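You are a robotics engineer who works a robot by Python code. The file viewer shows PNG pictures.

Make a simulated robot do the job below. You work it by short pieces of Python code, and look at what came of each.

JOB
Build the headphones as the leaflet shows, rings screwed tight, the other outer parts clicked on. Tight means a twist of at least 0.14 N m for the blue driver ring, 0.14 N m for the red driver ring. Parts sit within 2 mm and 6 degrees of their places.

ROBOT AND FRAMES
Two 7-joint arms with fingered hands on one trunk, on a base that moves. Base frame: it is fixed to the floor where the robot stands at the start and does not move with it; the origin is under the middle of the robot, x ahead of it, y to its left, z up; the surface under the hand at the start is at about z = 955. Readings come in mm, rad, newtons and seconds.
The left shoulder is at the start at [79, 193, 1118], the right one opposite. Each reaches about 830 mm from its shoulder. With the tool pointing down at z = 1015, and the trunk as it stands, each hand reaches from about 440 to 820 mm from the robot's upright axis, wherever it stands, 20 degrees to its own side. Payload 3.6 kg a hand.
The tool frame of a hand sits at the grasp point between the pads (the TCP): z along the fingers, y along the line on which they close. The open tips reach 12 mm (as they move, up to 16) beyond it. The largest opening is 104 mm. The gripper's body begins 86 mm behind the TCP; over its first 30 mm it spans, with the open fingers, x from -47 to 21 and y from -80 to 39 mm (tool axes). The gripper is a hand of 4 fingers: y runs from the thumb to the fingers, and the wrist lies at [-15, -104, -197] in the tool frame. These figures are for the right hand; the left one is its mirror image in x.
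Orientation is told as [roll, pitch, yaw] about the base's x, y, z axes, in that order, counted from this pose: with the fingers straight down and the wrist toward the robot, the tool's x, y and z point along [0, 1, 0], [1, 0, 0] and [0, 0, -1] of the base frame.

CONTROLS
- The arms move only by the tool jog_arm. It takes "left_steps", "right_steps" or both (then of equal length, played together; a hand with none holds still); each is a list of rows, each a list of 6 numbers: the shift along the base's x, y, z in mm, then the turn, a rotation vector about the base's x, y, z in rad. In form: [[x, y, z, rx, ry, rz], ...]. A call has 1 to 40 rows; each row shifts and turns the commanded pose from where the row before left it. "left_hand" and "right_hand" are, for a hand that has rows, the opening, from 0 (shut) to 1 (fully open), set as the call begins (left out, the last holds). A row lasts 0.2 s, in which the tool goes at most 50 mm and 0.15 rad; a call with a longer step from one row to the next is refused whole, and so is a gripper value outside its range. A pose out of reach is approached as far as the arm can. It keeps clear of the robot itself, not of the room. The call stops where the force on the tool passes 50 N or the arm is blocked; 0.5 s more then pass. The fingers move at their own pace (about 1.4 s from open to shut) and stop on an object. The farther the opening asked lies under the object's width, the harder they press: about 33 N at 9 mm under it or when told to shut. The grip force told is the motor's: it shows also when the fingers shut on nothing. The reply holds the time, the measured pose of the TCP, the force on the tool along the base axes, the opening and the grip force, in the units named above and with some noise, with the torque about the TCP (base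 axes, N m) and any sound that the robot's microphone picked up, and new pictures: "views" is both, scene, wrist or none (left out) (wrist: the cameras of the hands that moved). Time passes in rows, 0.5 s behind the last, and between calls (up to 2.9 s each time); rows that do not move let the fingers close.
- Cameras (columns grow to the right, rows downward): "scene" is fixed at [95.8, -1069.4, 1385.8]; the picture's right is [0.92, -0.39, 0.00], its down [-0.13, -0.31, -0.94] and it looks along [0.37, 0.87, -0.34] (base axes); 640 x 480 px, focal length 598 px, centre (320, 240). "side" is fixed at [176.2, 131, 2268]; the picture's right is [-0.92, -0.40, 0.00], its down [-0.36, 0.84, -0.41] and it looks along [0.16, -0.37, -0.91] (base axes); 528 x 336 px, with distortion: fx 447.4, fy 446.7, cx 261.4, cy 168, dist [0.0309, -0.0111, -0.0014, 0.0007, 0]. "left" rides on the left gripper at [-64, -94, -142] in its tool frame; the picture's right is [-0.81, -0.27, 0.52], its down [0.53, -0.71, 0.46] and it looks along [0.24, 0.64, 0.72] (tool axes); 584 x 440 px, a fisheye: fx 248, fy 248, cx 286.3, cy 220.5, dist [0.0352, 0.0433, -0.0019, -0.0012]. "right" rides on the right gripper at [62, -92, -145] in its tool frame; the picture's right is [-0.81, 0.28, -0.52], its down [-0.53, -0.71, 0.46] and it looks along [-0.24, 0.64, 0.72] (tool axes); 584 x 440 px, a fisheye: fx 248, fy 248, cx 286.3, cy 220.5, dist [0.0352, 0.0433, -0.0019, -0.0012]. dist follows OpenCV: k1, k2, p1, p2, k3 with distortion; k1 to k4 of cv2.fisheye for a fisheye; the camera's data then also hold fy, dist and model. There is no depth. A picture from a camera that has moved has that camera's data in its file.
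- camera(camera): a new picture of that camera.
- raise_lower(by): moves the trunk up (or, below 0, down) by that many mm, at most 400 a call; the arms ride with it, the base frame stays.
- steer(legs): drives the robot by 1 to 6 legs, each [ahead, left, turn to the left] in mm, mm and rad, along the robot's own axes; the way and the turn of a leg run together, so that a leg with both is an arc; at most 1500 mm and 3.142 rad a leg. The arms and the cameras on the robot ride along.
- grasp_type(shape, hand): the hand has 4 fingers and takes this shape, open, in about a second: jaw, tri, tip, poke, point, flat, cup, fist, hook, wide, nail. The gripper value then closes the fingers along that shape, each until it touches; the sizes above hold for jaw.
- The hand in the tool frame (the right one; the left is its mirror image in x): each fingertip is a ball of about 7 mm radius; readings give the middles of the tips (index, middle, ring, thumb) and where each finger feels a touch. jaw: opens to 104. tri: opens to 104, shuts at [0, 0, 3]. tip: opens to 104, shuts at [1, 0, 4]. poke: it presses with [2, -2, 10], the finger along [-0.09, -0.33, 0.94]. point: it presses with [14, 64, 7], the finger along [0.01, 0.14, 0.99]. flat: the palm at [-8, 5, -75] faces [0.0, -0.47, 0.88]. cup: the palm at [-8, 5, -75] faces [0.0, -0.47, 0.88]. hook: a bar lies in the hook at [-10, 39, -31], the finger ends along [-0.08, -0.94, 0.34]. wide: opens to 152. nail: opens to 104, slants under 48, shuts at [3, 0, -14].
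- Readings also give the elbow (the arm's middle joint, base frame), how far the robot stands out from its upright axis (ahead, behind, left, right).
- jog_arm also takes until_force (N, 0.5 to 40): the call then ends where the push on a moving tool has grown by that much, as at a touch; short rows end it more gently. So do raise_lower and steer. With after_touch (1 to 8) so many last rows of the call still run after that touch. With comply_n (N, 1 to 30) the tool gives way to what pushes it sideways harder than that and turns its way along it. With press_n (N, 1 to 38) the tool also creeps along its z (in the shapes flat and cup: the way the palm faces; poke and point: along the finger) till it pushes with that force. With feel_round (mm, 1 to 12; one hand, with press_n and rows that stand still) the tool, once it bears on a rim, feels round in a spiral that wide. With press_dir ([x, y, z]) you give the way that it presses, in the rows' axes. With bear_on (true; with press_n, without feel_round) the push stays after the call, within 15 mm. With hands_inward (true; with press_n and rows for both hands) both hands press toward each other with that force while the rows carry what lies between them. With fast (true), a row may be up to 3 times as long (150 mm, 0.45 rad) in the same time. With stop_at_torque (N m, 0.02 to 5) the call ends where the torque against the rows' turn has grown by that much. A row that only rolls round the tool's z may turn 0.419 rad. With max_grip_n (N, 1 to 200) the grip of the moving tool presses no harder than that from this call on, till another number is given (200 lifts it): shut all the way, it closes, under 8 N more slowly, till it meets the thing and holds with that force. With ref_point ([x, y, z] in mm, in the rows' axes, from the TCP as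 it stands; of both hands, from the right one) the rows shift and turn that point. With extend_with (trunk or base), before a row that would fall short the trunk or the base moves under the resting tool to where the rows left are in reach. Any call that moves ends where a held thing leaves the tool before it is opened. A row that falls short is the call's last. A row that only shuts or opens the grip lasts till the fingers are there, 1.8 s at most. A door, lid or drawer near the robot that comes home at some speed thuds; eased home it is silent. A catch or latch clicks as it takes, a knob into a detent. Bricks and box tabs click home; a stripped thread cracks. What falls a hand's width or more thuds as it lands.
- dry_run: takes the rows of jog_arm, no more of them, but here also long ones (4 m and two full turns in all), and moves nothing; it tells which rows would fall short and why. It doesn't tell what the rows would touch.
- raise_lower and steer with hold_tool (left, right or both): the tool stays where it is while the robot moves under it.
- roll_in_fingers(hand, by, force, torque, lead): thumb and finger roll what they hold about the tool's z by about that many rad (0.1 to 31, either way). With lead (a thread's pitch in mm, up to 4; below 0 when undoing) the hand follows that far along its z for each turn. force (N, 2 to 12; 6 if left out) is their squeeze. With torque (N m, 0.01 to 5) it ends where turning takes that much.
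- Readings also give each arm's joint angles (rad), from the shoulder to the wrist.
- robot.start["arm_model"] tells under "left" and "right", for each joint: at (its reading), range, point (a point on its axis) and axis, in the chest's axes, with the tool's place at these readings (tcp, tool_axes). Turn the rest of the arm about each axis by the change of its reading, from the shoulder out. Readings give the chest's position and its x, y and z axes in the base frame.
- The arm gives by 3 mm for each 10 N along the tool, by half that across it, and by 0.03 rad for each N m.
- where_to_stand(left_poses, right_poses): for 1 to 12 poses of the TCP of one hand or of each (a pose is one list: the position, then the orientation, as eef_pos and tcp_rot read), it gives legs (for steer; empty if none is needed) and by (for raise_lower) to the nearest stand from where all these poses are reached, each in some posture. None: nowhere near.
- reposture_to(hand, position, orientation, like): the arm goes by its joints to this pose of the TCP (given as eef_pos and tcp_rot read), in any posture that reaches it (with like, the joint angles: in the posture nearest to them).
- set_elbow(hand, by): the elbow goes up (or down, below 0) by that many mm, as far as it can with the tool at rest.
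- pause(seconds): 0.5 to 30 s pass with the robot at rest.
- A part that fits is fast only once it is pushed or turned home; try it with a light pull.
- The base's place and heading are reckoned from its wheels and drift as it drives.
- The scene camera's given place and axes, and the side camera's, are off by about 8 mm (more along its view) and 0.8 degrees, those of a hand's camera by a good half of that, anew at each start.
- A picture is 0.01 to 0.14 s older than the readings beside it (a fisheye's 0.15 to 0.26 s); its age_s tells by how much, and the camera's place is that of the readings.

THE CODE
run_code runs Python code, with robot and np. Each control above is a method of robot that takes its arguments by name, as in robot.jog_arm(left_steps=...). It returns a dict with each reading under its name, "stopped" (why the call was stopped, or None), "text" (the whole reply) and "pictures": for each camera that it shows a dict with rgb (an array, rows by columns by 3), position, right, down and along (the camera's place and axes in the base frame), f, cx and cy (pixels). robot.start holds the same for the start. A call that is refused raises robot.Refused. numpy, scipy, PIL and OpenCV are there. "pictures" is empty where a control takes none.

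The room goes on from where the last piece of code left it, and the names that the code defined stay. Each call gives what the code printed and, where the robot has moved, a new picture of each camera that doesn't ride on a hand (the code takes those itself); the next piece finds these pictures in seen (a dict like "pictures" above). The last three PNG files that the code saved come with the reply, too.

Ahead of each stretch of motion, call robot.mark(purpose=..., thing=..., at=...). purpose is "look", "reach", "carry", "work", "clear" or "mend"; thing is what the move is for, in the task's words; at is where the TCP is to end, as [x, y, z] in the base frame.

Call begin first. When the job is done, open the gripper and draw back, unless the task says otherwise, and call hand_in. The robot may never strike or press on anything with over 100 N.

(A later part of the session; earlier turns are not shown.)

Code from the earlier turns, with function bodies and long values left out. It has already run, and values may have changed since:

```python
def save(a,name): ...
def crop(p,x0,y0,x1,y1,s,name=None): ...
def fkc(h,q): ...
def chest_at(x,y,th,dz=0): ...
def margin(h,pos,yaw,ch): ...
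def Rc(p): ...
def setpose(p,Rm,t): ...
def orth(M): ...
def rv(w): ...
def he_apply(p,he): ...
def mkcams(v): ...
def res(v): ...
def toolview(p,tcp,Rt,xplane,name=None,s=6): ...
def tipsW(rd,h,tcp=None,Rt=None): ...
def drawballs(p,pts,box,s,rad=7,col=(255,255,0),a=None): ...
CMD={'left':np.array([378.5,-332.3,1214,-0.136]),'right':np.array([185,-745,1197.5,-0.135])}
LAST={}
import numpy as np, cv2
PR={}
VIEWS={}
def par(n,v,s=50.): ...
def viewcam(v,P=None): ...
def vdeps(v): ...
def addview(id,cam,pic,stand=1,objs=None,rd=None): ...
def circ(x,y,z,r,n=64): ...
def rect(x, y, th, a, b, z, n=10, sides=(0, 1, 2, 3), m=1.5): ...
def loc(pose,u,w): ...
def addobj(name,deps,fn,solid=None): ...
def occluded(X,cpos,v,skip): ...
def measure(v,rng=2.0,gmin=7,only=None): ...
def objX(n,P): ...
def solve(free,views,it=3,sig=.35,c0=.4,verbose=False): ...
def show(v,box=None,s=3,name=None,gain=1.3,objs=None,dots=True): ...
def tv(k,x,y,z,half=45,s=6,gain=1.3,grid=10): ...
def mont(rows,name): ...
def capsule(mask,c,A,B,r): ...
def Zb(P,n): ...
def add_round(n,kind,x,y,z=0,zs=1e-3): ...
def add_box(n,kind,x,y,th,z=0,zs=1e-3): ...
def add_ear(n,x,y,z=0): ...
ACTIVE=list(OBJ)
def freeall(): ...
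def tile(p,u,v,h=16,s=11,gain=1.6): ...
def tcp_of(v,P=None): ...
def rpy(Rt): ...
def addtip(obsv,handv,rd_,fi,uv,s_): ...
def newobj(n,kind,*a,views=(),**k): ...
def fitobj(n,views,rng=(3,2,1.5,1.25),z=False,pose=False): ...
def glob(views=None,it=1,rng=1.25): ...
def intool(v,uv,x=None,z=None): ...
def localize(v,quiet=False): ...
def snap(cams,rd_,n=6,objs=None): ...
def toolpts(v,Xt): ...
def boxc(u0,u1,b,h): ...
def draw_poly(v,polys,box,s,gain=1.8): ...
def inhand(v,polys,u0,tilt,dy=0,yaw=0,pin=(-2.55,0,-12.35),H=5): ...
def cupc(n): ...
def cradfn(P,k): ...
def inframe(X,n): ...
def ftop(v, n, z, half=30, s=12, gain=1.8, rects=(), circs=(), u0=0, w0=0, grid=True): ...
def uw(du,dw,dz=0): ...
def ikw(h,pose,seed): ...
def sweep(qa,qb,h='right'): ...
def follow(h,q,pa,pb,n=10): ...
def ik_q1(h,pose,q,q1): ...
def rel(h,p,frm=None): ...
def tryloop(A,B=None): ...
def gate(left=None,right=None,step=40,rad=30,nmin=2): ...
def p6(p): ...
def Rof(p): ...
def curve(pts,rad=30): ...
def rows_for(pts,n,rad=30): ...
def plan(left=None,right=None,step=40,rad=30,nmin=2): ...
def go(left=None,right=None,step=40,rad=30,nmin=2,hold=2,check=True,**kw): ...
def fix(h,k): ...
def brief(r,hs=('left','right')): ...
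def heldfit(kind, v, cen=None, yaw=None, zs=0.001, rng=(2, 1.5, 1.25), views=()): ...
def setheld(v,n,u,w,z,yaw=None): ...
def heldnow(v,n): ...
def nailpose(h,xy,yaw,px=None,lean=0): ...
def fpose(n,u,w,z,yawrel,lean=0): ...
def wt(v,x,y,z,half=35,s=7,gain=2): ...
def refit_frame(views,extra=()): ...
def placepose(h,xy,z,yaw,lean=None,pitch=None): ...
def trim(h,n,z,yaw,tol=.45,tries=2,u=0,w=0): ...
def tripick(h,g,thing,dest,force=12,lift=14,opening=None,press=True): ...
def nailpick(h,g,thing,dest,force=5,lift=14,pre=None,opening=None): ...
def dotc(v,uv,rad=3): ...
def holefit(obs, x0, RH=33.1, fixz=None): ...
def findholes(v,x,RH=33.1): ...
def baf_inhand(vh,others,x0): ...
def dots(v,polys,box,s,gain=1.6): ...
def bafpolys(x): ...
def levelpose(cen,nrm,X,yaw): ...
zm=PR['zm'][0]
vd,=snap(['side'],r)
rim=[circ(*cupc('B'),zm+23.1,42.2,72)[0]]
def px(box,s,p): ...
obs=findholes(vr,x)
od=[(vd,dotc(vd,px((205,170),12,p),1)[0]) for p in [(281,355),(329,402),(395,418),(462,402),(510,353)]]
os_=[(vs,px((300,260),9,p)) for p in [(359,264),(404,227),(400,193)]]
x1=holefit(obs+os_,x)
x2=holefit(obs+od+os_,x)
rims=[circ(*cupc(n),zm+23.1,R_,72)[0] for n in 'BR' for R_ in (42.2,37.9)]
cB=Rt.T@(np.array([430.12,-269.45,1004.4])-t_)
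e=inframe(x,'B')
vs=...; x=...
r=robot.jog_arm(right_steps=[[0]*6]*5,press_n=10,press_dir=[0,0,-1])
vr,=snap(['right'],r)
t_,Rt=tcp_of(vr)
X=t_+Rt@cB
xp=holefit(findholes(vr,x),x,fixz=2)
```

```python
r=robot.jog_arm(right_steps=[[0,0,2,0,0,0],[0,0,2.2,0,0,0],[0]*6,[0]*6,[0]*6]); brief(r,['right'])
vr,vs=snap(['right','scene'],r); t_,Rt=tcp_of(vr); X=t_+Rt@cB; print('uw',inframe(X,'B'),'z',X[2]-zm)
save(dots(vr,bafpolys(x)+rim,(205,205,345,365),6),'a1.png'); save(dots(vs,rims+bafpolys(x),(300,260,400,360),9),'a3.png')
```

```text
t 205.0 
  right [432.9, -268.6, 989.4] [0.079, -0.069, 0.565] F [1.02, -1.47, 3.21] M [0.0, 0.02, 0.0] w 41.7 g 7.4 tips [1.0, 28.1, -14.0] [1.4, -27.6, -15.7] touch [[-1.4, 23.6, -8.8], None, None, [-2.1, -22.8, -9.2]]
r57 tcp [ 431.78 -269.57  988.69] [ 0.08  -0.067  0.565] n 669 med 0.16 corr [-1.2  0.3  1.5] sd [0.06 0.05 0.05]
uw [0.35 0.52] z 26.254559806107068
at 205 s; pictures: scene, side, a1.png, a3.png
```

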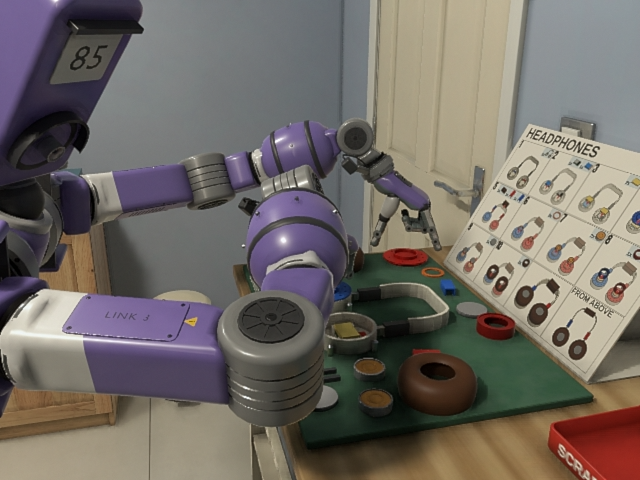

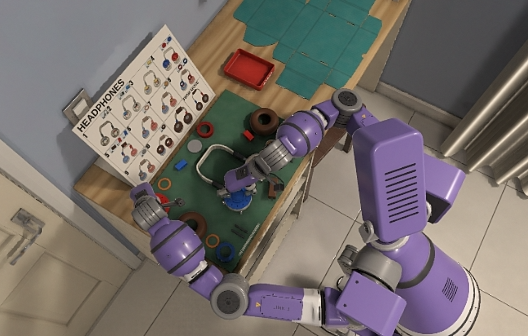

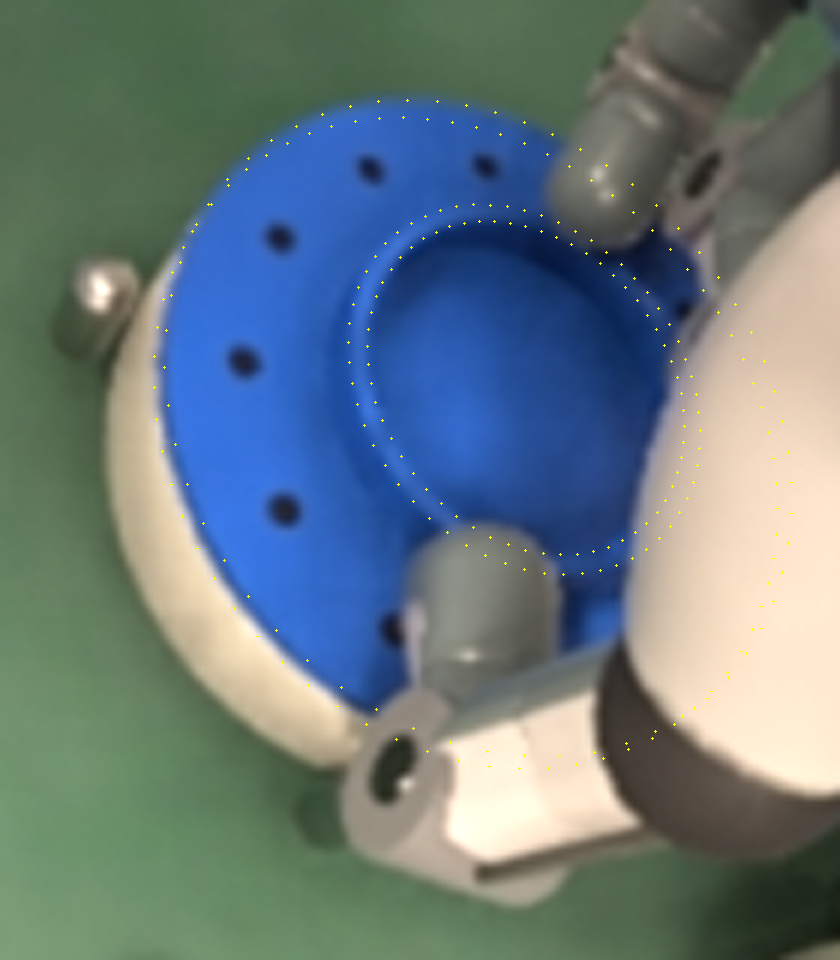

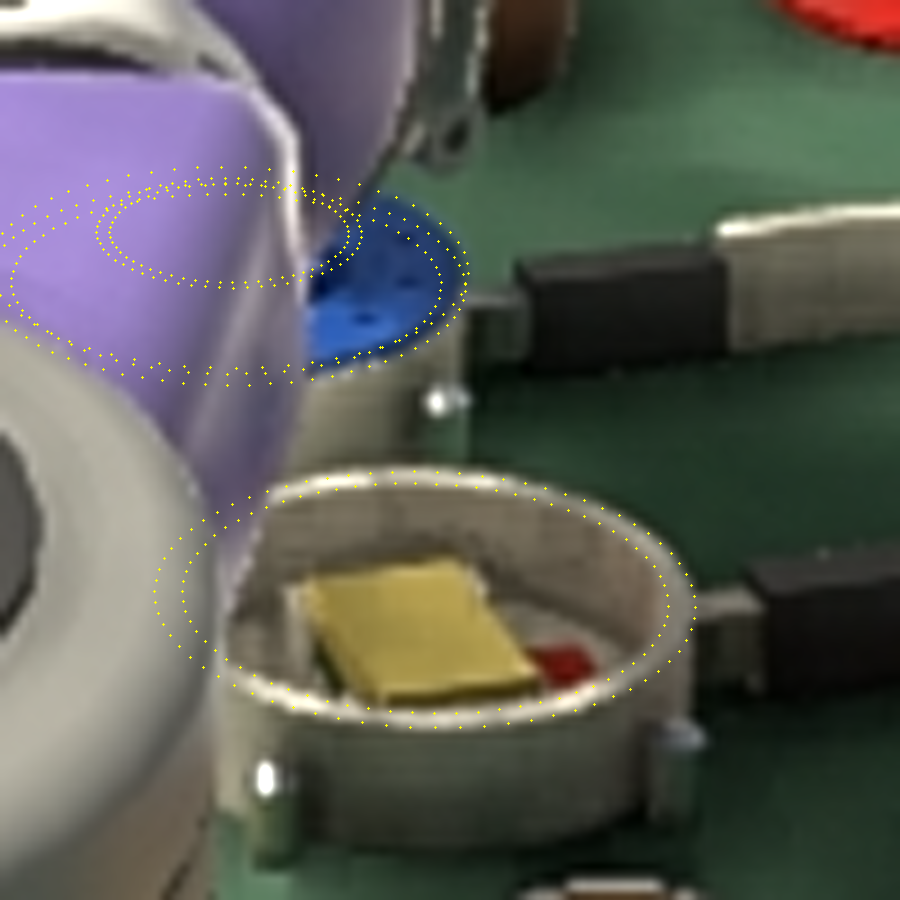

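```python
r=robot.jog_arm(right_steps=[[0,0,1.3,0,0,0],[0,0,1.3,0,0,0],[0]*6,[0]*6,[0]*6]); brief(r,['right'])
vr,vs=snap(['right','scene'],r); t_,Rt=tcp_of(vr); X=t_+Rt@cB; print('uw',inframe(X,'B'),'z',X[2]-zm)
save(dots(vr,bafpolys(x)+rim,(205,205,345,365),6),'a1.png'); save(dots(vs,rims+bafpolys(x),(300,260,400,360),9),'a3.png')
```

```text
t 206.2 
  right [431.3, -269.3, 990.3] [0.072, -0.07, 0.561] F [0.27, -0.31, -1.23] M [-0.03, 0.02, 0.09] w 41.7 g 8.2 tips [1.0, 28.1, -14.0] [1.4, -27.6, -15.7] touch [[-1.7, 23.3, -8.2], None, None, [-0.1, -22.3, -8.9]]
r58 tcp [ 430.82 -269.37  989.73] [ 0.08  -0.064  0.568] n 688 med 0.16 corr [ 0.3 -0.3  1.2] sd [0.05 0.05 0.05]
uw [-0.63  0.6 ] z 27.294748824957423
at 206 s; pictures: scene, side, a1.png, a3.png
```

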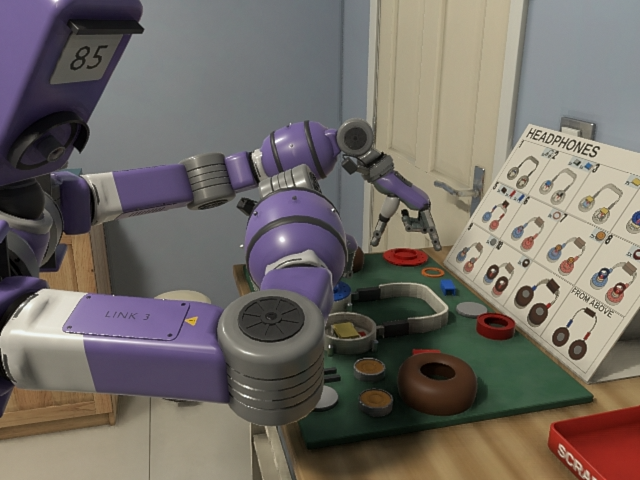

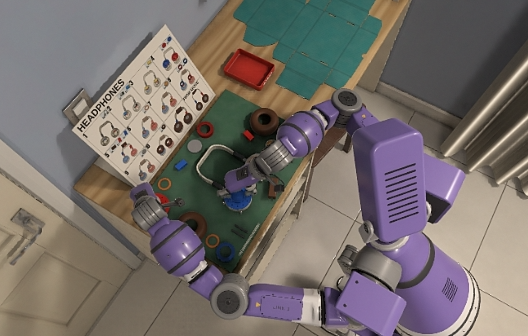

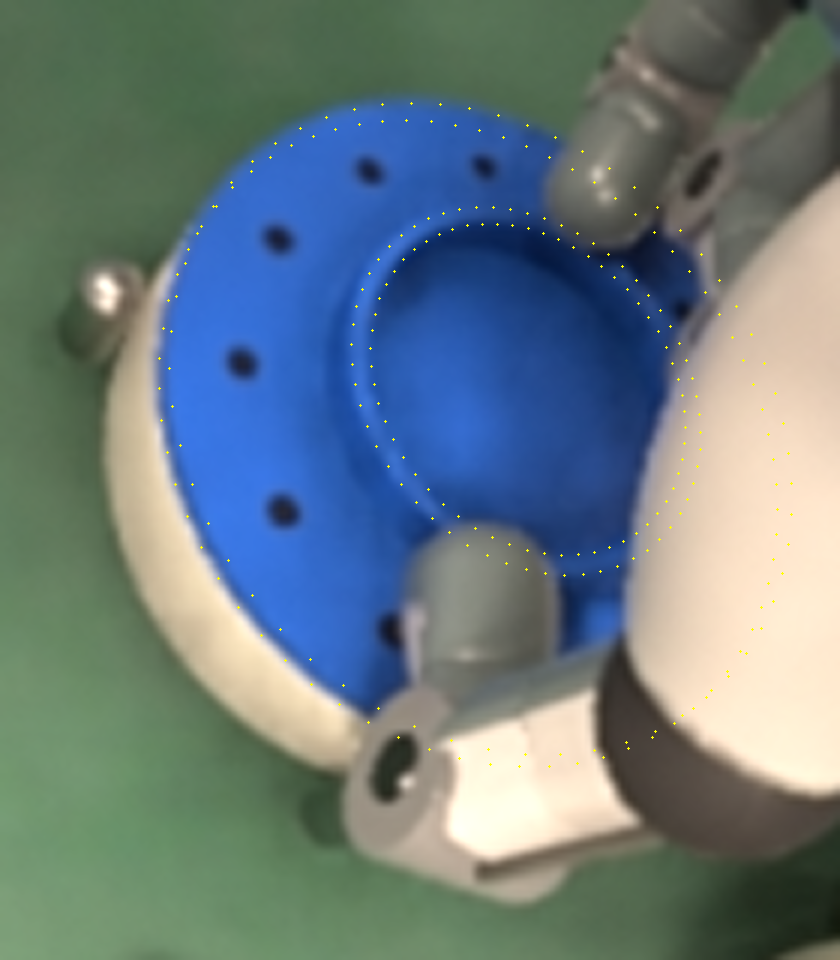

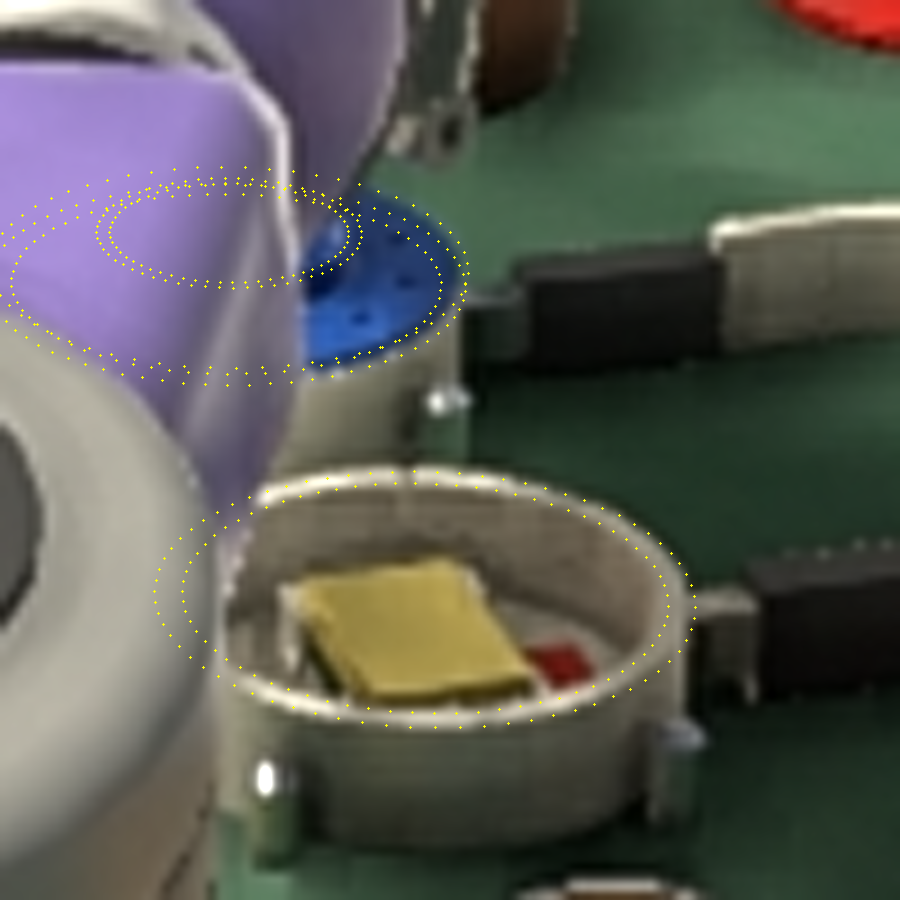

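```python
vl=VIEWS['l52']; fitobj('bafR',[vl,VIEWS['r52']]); print(PR['o_bafR'])
fix('left',vl); CMD['right']=np.r_[tcp_of(vr)[0]+[0,0,-1],0.56,0.074,-0.07]
gl=nailpose('left',PR['o_bafR'][:2],-0.601)+[0,0,7.2,0,0,0]; print(gl)
park=p6([505,-575,zm+78,1.05])
wr=[CMD['right']+[0,0,16,0,0,0],p6([445,-320,zm+70,.65,.04,-.04]),park]
wl=[gl+[0,0,4,0,0,0]]
print(gate(left=wl,right=wr))
robot.mark(purpose="clear",thing="blue baffle",at=[float(x) for x in park[:3]])
r=robot.jog_arm(right_steps=[[0,0,-1,0,0,0],[0]*6,[0]*6],left_steps=[[0]*6]*3,right_hand=.48,left_hand=.48); brief(r)
r=go(left=wl,right=wr,step=36)
vl,vr=snap(['left','right'],r)
crop(vr['pic'],0,0,584,440,2,'a_right.png'); crop(vl['pic'],200,180,420,380,5,'a_left.png')
```

```text
bafR [ 650.212 -144.185] z [-0.] sd [0.06  0.061] n 211 med 0.17
[ 650.212 -144.185]
[ 651.343 -142.536  967.619   -0.601    0.       0.   ]
True
t 207.3 
  left [651.4, -143.1, 997.6] [0.004, 0.001, -0.603] F [0.3, 0.09, -0.13] M [-0.02, 0.03, -0.02] w 52.2 g 0.0 tips [0.0, 33.7, -11.0] [0.1, -32.9, -12.7] touch None
  right [432.4, -268.9, 991.2] [0.071, -0.07, 0.559] F [0.08, 0.2, 1.97] M [-0.04, 0.05, -0.02] w 46.0 g 0.0 tips [0.5, 32.4, -12.6] [0.0, -30.8, -13.7] touch [None, None, None, [-3.4, -24.9, -4.6]]
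t 210.7 
  left [652.6, -144.4, 971.5] [0.004, 0.001, -0.603] F [-0.12, 0.22, -0.02] M [-0.02, 0.0, -0.02] w 49.7 g 0.1 tips [-0.4, 32.4, -12.9] [0.2, -31.8, -13.2] touch None
  right [505.7, -573.6, 1044.7] [0.006, 0.002, 1.049] F [-0.41, -0.3, -0.26] M [-0.01, -0.04, 0.02] w 49.8 g 0.1 tips [0.5, 32.4, -12.6] [-0.5, -32.9, -13.7] touch None
l59 tcp [ 651.31 -143.83  971.83] [ 0.001  0.003 -0.601] n 623 med 0.22 corr [ 1.1  1.1 -0.1] sd [0.08 0.06 0.11]
r59 tcp [ 506.44 -575.32 1045.06] [0.006 0.002 1.05 ] n 1440 med 0.31 corr [0.6 0.4 0.3] sd [0.1  0.09 0.13]
at 211 s; pictures: scene, side, a_right.png, a_left.png
```

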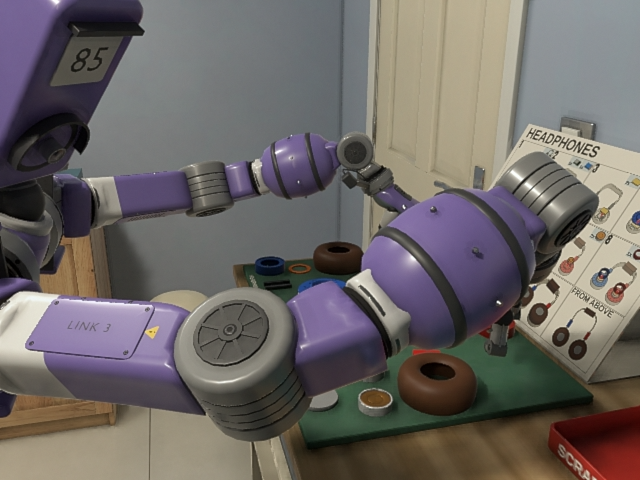

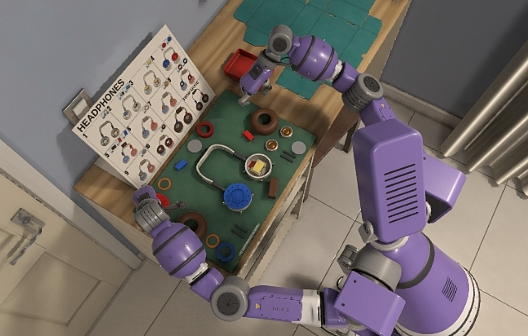

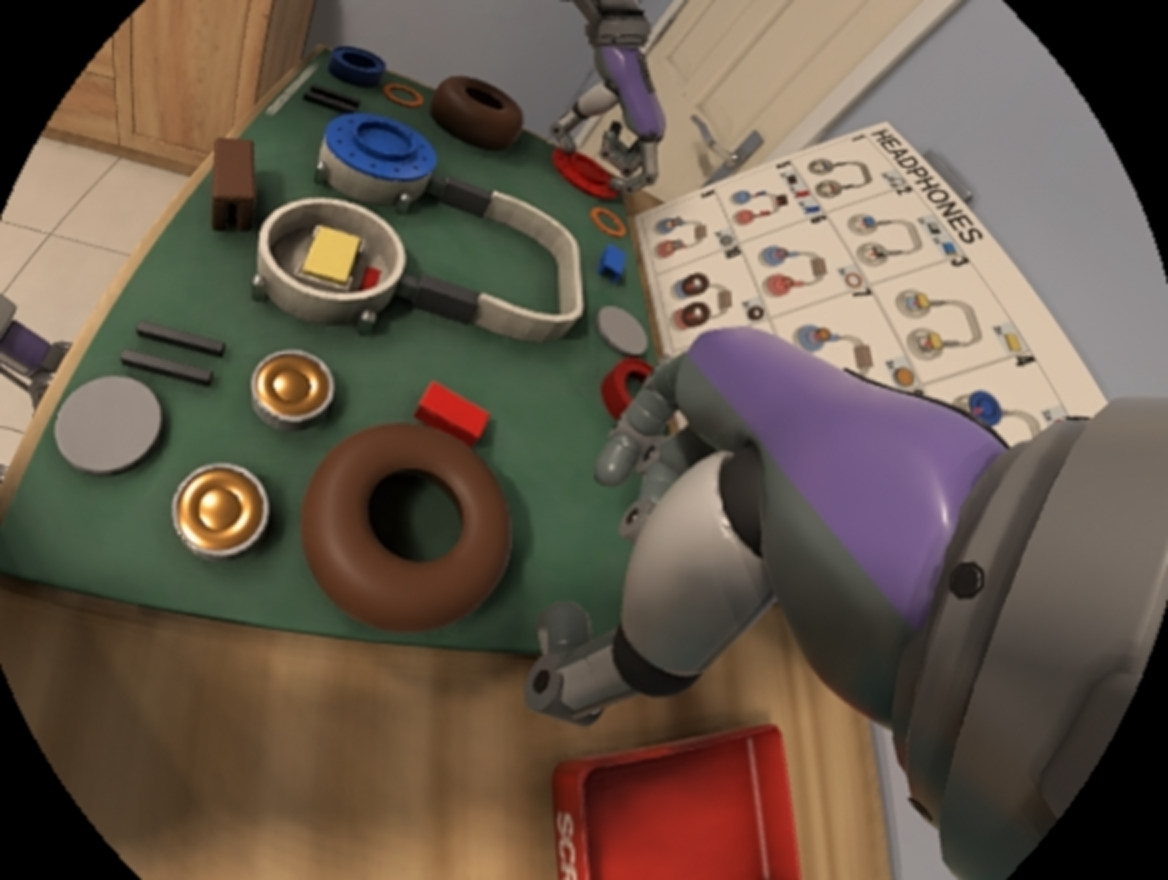

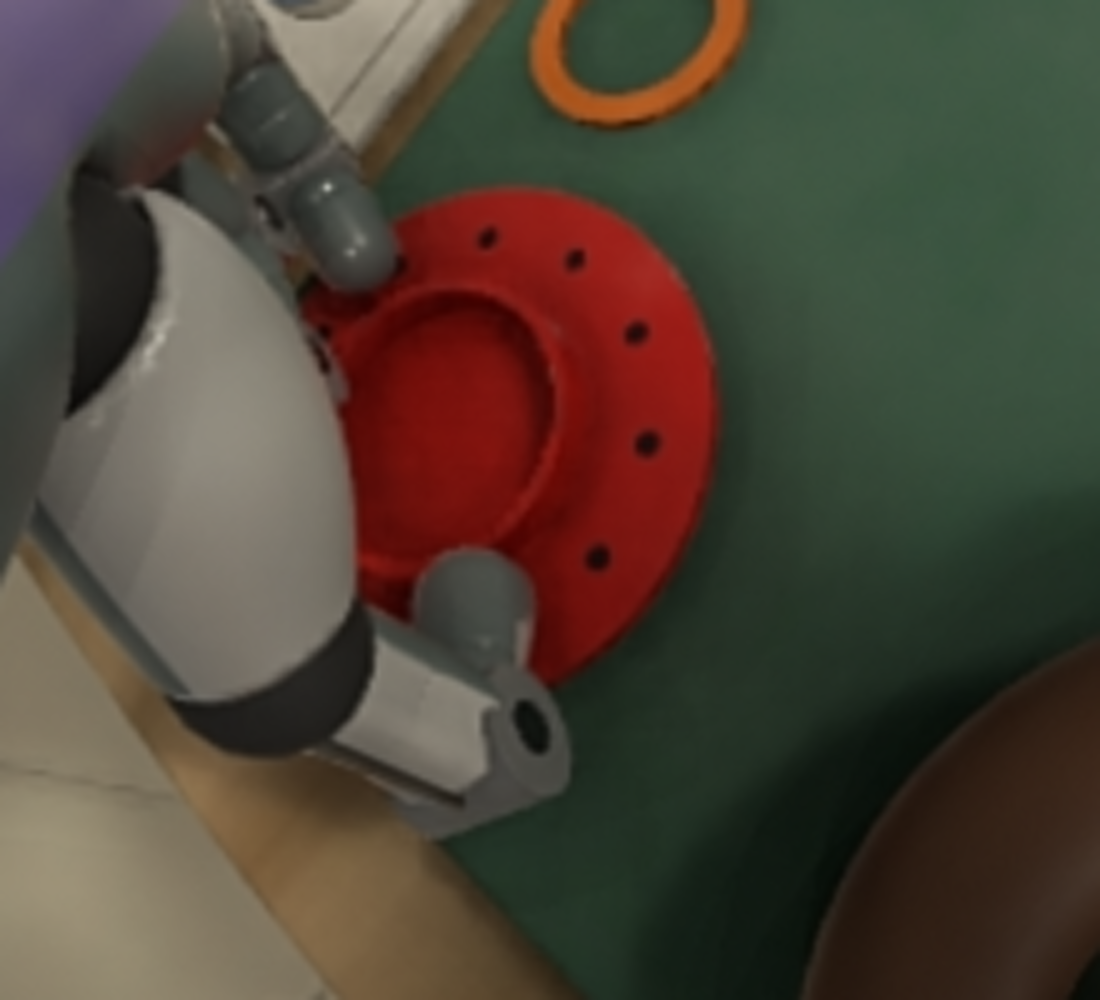

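```python
fix('left',vl); fix('right',vr)
for n in ['bafR','cupB']:
    if n in ACTIVE and n=='bafR': ACTIVE.remove(n)
gl=nailpose('left',PR['o_bafR'][:2],-0.601,px=-1.2)+[0,0,7.2,0,0,0]
robot.mark(purpose="reach",thing="red baffle",at=[float(x) for x in gl[:3]])
d=gl-CMD['left']; print(d)
r=robot.jog_arm(left_steps=[[float(d[0]),float(d[1]),-2.,0,0,0]]+[[0]*6]*4,press_n=3); brief(r,['left'])
tc=r.get('left_touch')
if tc is not None and not tc[1] and not tc[2] and abs(r['left_eef_pos'][2]-gl[2]-.5)<2.5:
    r=robot.jog_arm(left_steps=[[0]*6]*4,left_hand=0,max_grip_n=8,press_n=3); brief(r,['left'])
    robot.mark(purpose="carry",thing="red baffle",at=[*map(float,cupc('R')),989.])
    r=robot.jog_arm(left_steps=[[0,0,6,0,0,0],[0,0,8,0,0,0],[0]*6,[0]*6]); brief(r,['left'])
LAST['r']=r
vl,vr=snap(['left','right'],r)
crop(vr['pic'],260,50,350,120,10,'a_right.png'); crop(vl['pic'],200,180,420,380,5,'a_left.png')
```

```text
[-0.423  0.639 -4.208  0.     0.     0.   ]
t 211.9 
  left [652.1, -144.2, 969.4] [0.002, -0.005, -0.6] F [0.28, 0.09, 3.33] M [-0.04, -0.01, 0.02] w 49.8 g 0.0 tips [-0.4, 32.4, -12.9] [0.1, -32.4, -13.2] touch [[-4.3, 29.3, -4.9], None, None, [2.7, -28.1, -5.2]]
t 213.2 
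  left [652.4, -143.7, 969.4] [0.003, 0.001, -0.599] F [0.5, -0.08, 2.08] M [-0.03, -0.05, -0.03] w 40.6 g 8.4 tips [-1.1, 27.5, -14.0] [-2.0, -29.2, -14.9] touch [[-0.7, 22.4, -11.8], None, None, [-2.2, -23.8, -12.3]]
t 214.2 
  left [650.9, -143.4, 980.1] [0.003, 0.0, -0.599] F [0.58, 0.08, -0.02] M [0.01, 0.02, -0.05] w 40.2 g 7.9 tips [-1.1, 27.5, -14.0] [-1.5, -28.4, -14.2] touch [[-1.3, 23.5, -11.3], None, None, [-2.8, -22.7, -10.7]]
l60 tcp [ 650.57 -142.94  980.7 ] [ 0.001  0.003 -0.601] n 562 med 0.22 corr [ 0.8  0.4 -0.4] sd [0.13 0.08 0.13]
r60 tcp [ 506.54 -575.56 1045.22] [0.005 0.004 1.048] n 1377 med 0.31 corr [0.8 0.3 0.5] sd [0.1  0.09 0.13]
at 214 s; pictures: scene, side, a_right.png, a_left.png
```

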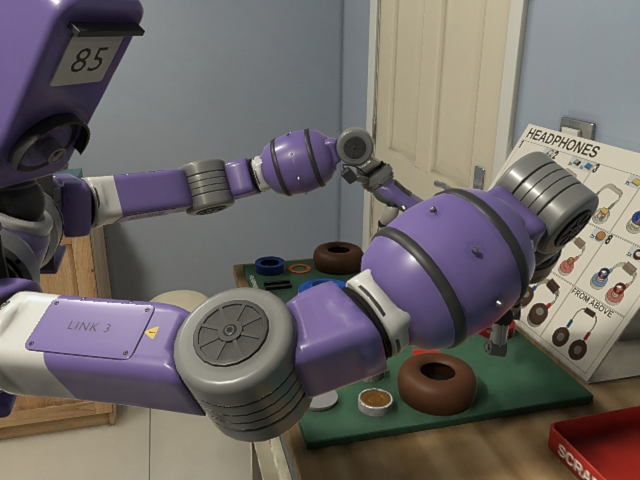

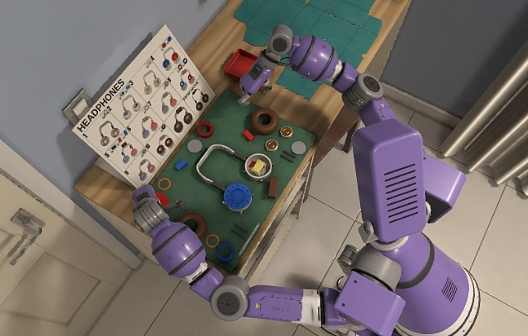

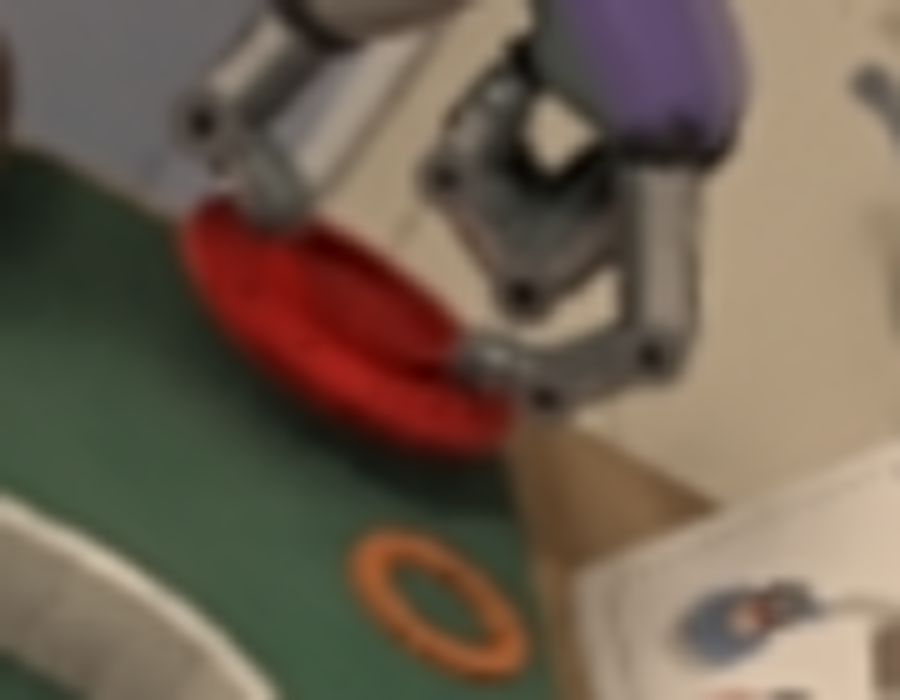

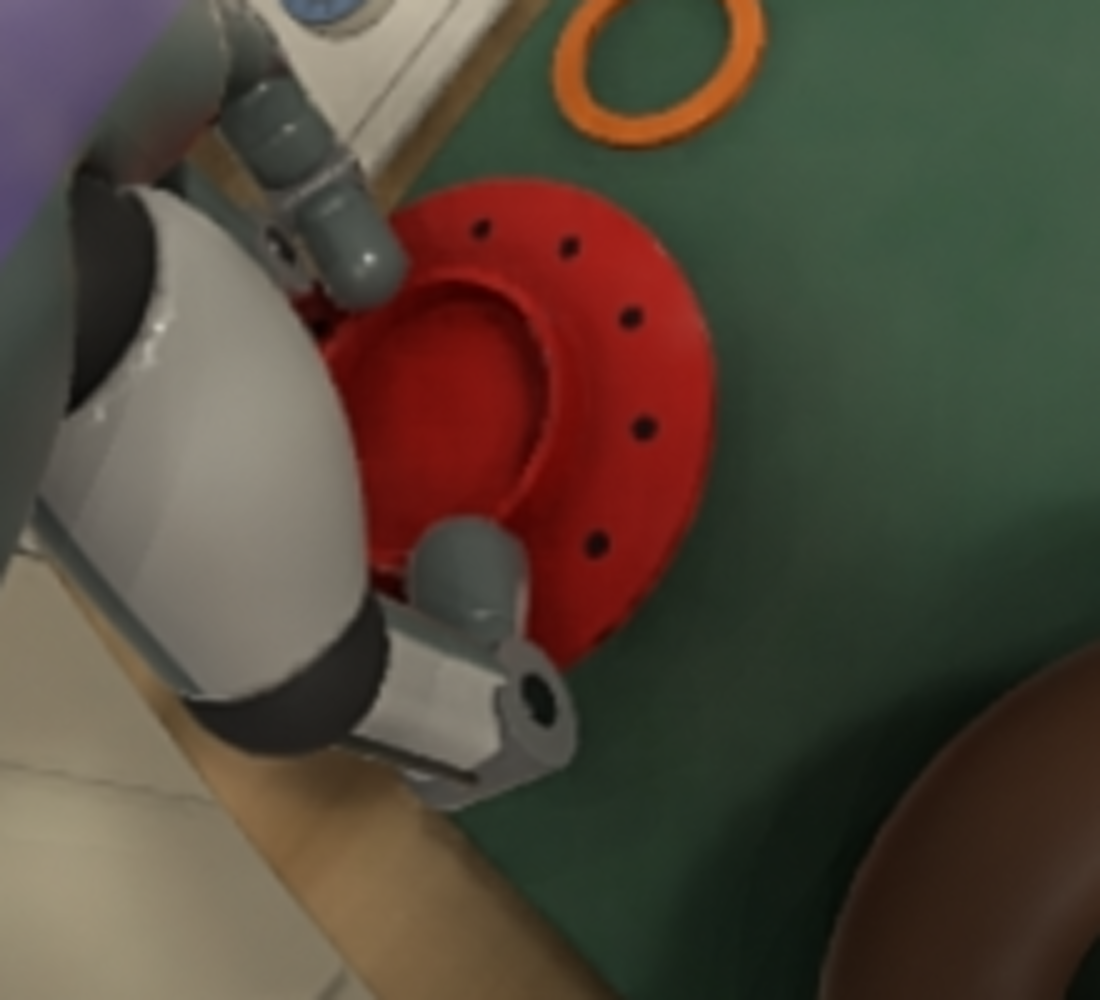

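```python
t_,Rt=tcp_of(vl)
box=(200,180)
obs=[(vl,dotc(vl,px(box,5,p),2)[0]) for p in [(481,229),(569,246),(630,318),(644,428),(597,545),(322,328)]]
x0=np.r_[t_+Rt@[-1.2,-.5,-3],0,0,0]
xr=holefit(obs,x0)
c_=Rt.T@(xr[:3]-t_); n_=Rt.T@rv([xr[3],xr[4],0])[:,2]; print(c_,n_, xr[2]-zm)
save(dots(vl,bafpolys(xr),(240,205,360,325),8),'a1.png'); save(dots(vr,bafpolys(xr),(260,55,330,110),14),'a2.png')
```

```text
holes 6 fit [ 651.615 -144.649  982.537   -0.027   -0.003   -0.127] sd [0.887 0.272 1.175 0.013 0.015 0.006] rms px 0.26
[-0.812  1.824 -1.842] [ 0.021 -0.021 -1.   ] 15.218090767647709
at 214 s; pictures: a1.png, a2.png
```

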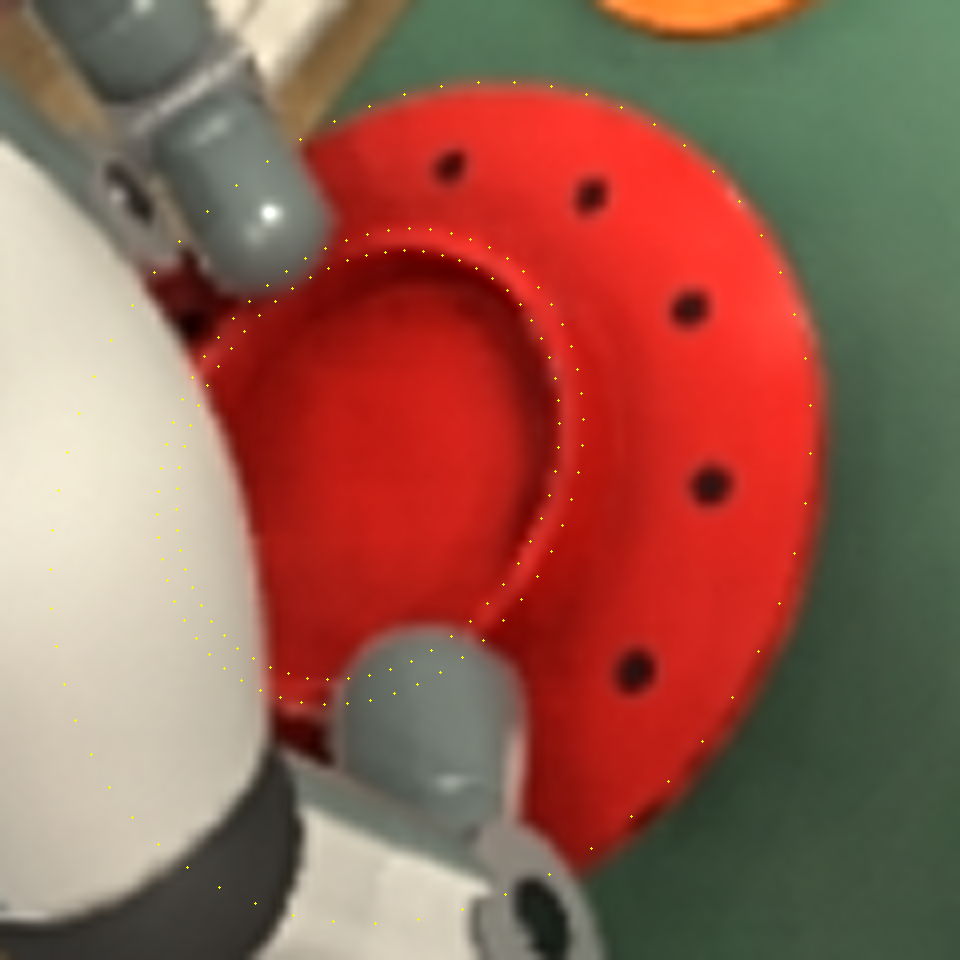

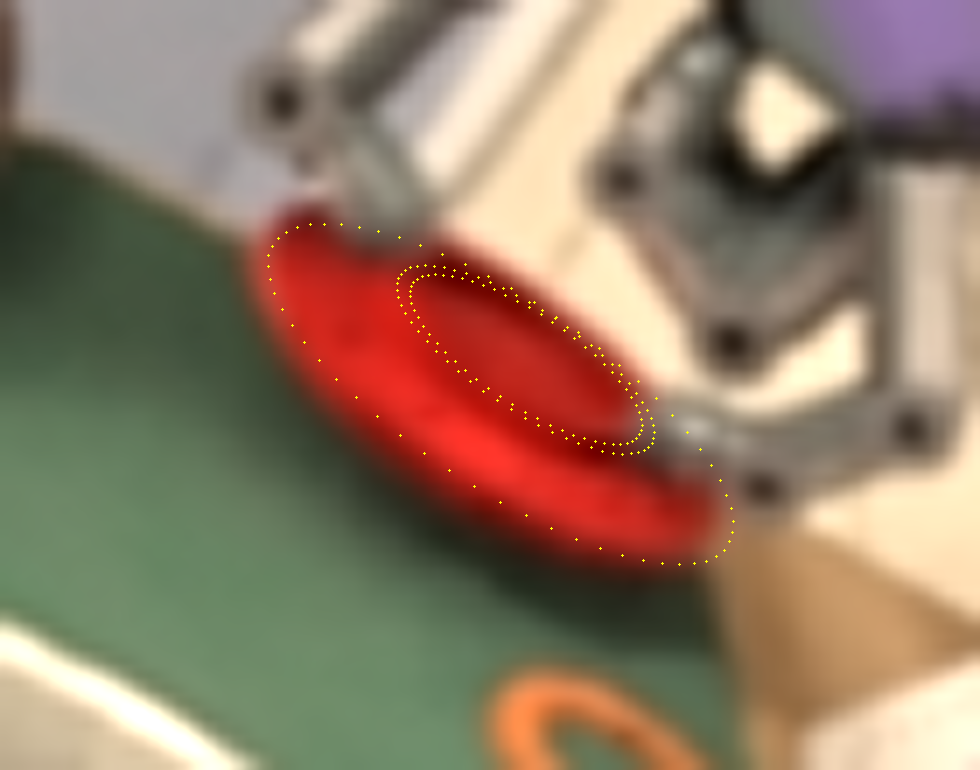

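```python
x0=np.r_[t_+Rt@[-1.5,-.4,-4.8],0,0,xr[5]]
xr=holefit(obs,x0,fixz=.2); cR=Rt.T@(xr[:3]-t_); nR=Rt.T@rv([xr[3],xr[4],0])[:,2]; print(cR,nR)
fix('left',vl)
g=levelpose(cR,nR,np.r_[cupc('R'),zm+35],-1.1); print(g)
w1=CMD['left']+[-8,-14,22,0,0,0]; w1[4:]=g[4:]*.15
w2=CMD['left']+[-55,-75,38,-.15,0,0]; w2[4:]=g[4:]*.45
w3=g+[40,35,17,.1,0,0]
robot.mark(purpose="carry",thing="red baffle",at=[float(x) for x in g[:3]])
r=go(left=[w1,w2,w3,g],step=28,hold=2)
for n in ['cupB']:
    if n in ACTIVE: ACTIVE.remove(n)
vl,vr,vs=snap(['left','right','scene'],r)
crop(vr['pic'],100,60,240,180,7,'a_right.png'); crop(vl['pic'],0,0,584,440,2,'a_left.png')
```

```text
holes 6 fit [ 649.662 -144.061  985.407   -0.002    0.021   -0.115] sd [0.352 0.149 0.229 0.012 0.016 0.005] rms px 0.43
[-1.429 -0.129 -4.706] [ 0.014  0.013 -1.   ]
[ 416.305 -388.176  997.635   -1.1      0.014   -0.013]
t 218.5 
  left [418.0, -388.6, 998.0] [0.017, -0.016, -1.098] F [0.36, 0.44, -0.22] M [-0.01, 0.0, 0.03] w 40.2 g 7.7 tips [-1.1, 27.5, -14.0] [-1.5, -28.4, -14.2] touch [[-1.2, 23.0, -9.5], None, None, [-1.9, -22.7, -12.0]]
l61 tcp [ 416.36 -388.77  997.6 ] [ 0.015 -0.015 -1.1  ] n 387 med 0.2 corr [ 1.4 -0.5 -0.1] sd [0.07 0.11 0.15]
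r61 tcp [ 506.52 -575.31 1045.28] [0.004 0.004 1.048] n 837 med 0.29 corr [0.8 0.4 0.6] sd [0.11 0.1  0.15]
at 219 s; pictures: scene, side, a_right.png, a_left.png
```

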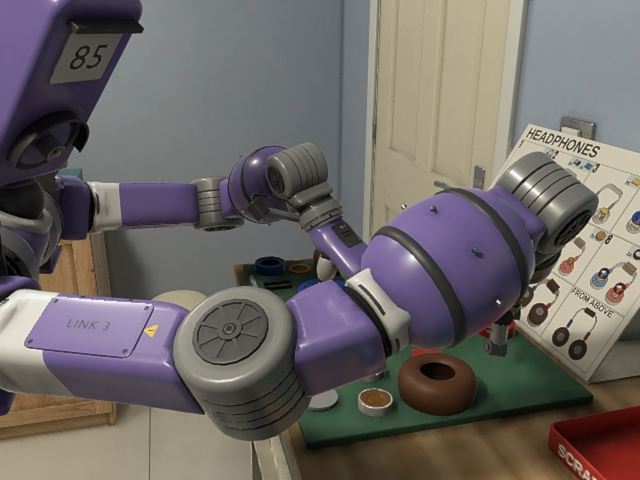

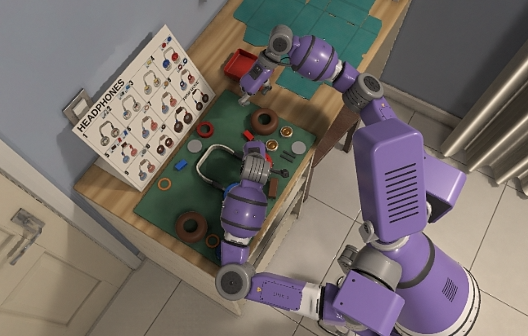

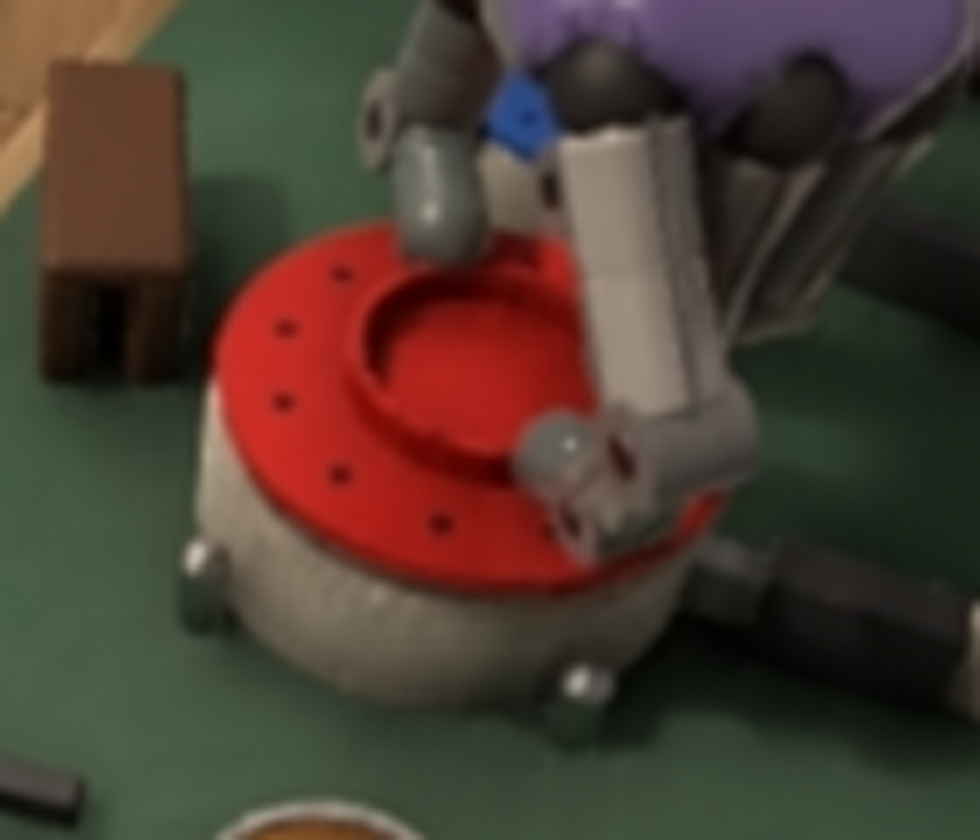

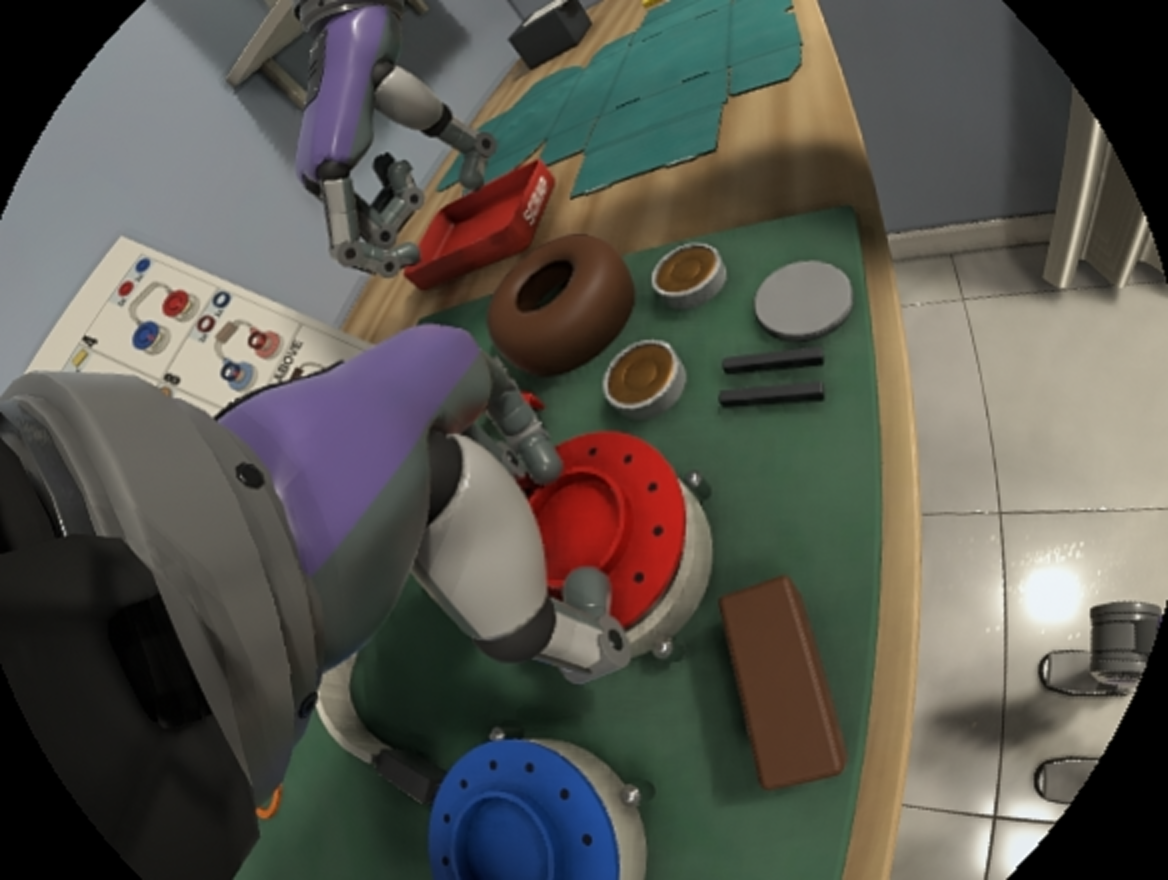

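```python
v59,v60=VIEWS['r59'],VIEWS['r60']
for v in (v59,v60,vr,vl):
    for n in ('cupB',):
        if n in v['objs']: v['objs'].remove(n)
for v in (vr,vl):
    if 'cupR' in v['objs']: v['objs'].remove('cupR')
refit_frame([v59,v60,vr,vl])
t_,Rt=tcp_of(vl); n0=Rt@nR; x0=np.r_[t_+Rt@cR,-n0[1],n0[0],xr[5]-.5+np.pi/6]
ol=[(vl,dotc(vl,px((0,0),2,p),2)[0]) for p in [(592,452),(628,459),(653,487),(657,531),(639,577)]]
orr=[(vr,dotc(vr,px((100,60),7,p),2)[0]) for p in [(342,273),(286,328),(283,402),(340,473),(442,523)]]
xr=holefit(ol+orr,x0); print('uw',inframe(xr,'R'),xr[2]-zm, 'in tool',Rt.T@(xr[:3]-t_))
xB0=np.r_[cupc('B'),zm+26,0,0,-.098]
oB=findholes(vl,xB0)+findholes(v59,xB0)+findholes(v60,xB0); print([o[0]['id'] for o in oB])
xB=holefit(oB,xB0); print('blue baffle uw',inframe(xB,'B'),xB[2]-zm)
rimR=[circ(*cupc('R'),zm+z_,42.2,72)[0] for z_ in (23.1,0)]
save(dots(vl,bafpolys(xr)+rimR,(250,205,370,345),7),'a1.png'); save(dots(vr,bafpolys(xr)+rimR,(120,80,215,170),10),'a2.png')
save(dots(v60,bafpolys(xB)+[circ(*cupc('R'),zm+23.1,R_,72)[0] for R_ in(42.2,37.9)],(120,45,230,170),8),'a3.png')
```

```text
n 3874 median |r| 0.237
frame [ 422.641 -327.926   -0.14 ] moved [-0.351  1.217 -0.005] [0.084 0.068 0.001]
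r59 [ 506.34 -574.96 1045.12]
r60 [ 506.41 -575.18 1045.28]
r61 [ 506.53 -575.18 1045.27]
l61 [ 416.44 -389.03  997.28]
holes 10 fit [ 414.723 -389.065 1002.858    0.009   -0.007   -0.083] sd [0.108 0.121 0.4   0.008 0.014 0.004] rms px 0.4
uw [ 0.71 -1.55] 35.53974120782243 in tool [-1.469 -0.662 -5.608]
['l61', 'l61', 'l61', 'l61', 'l61', 'l61']
holes 6 fit [ 431.451 -268.109  993.311   -0.003    0.006   -0.107] sd [0.795 0.278 1.096 0.009 0.011 0.003] rms px 0.02
blue baffle uw [0.36 0.37] 25.992833200884547
at 219 s; pictures: a1.png, a2.png, a3.png
```

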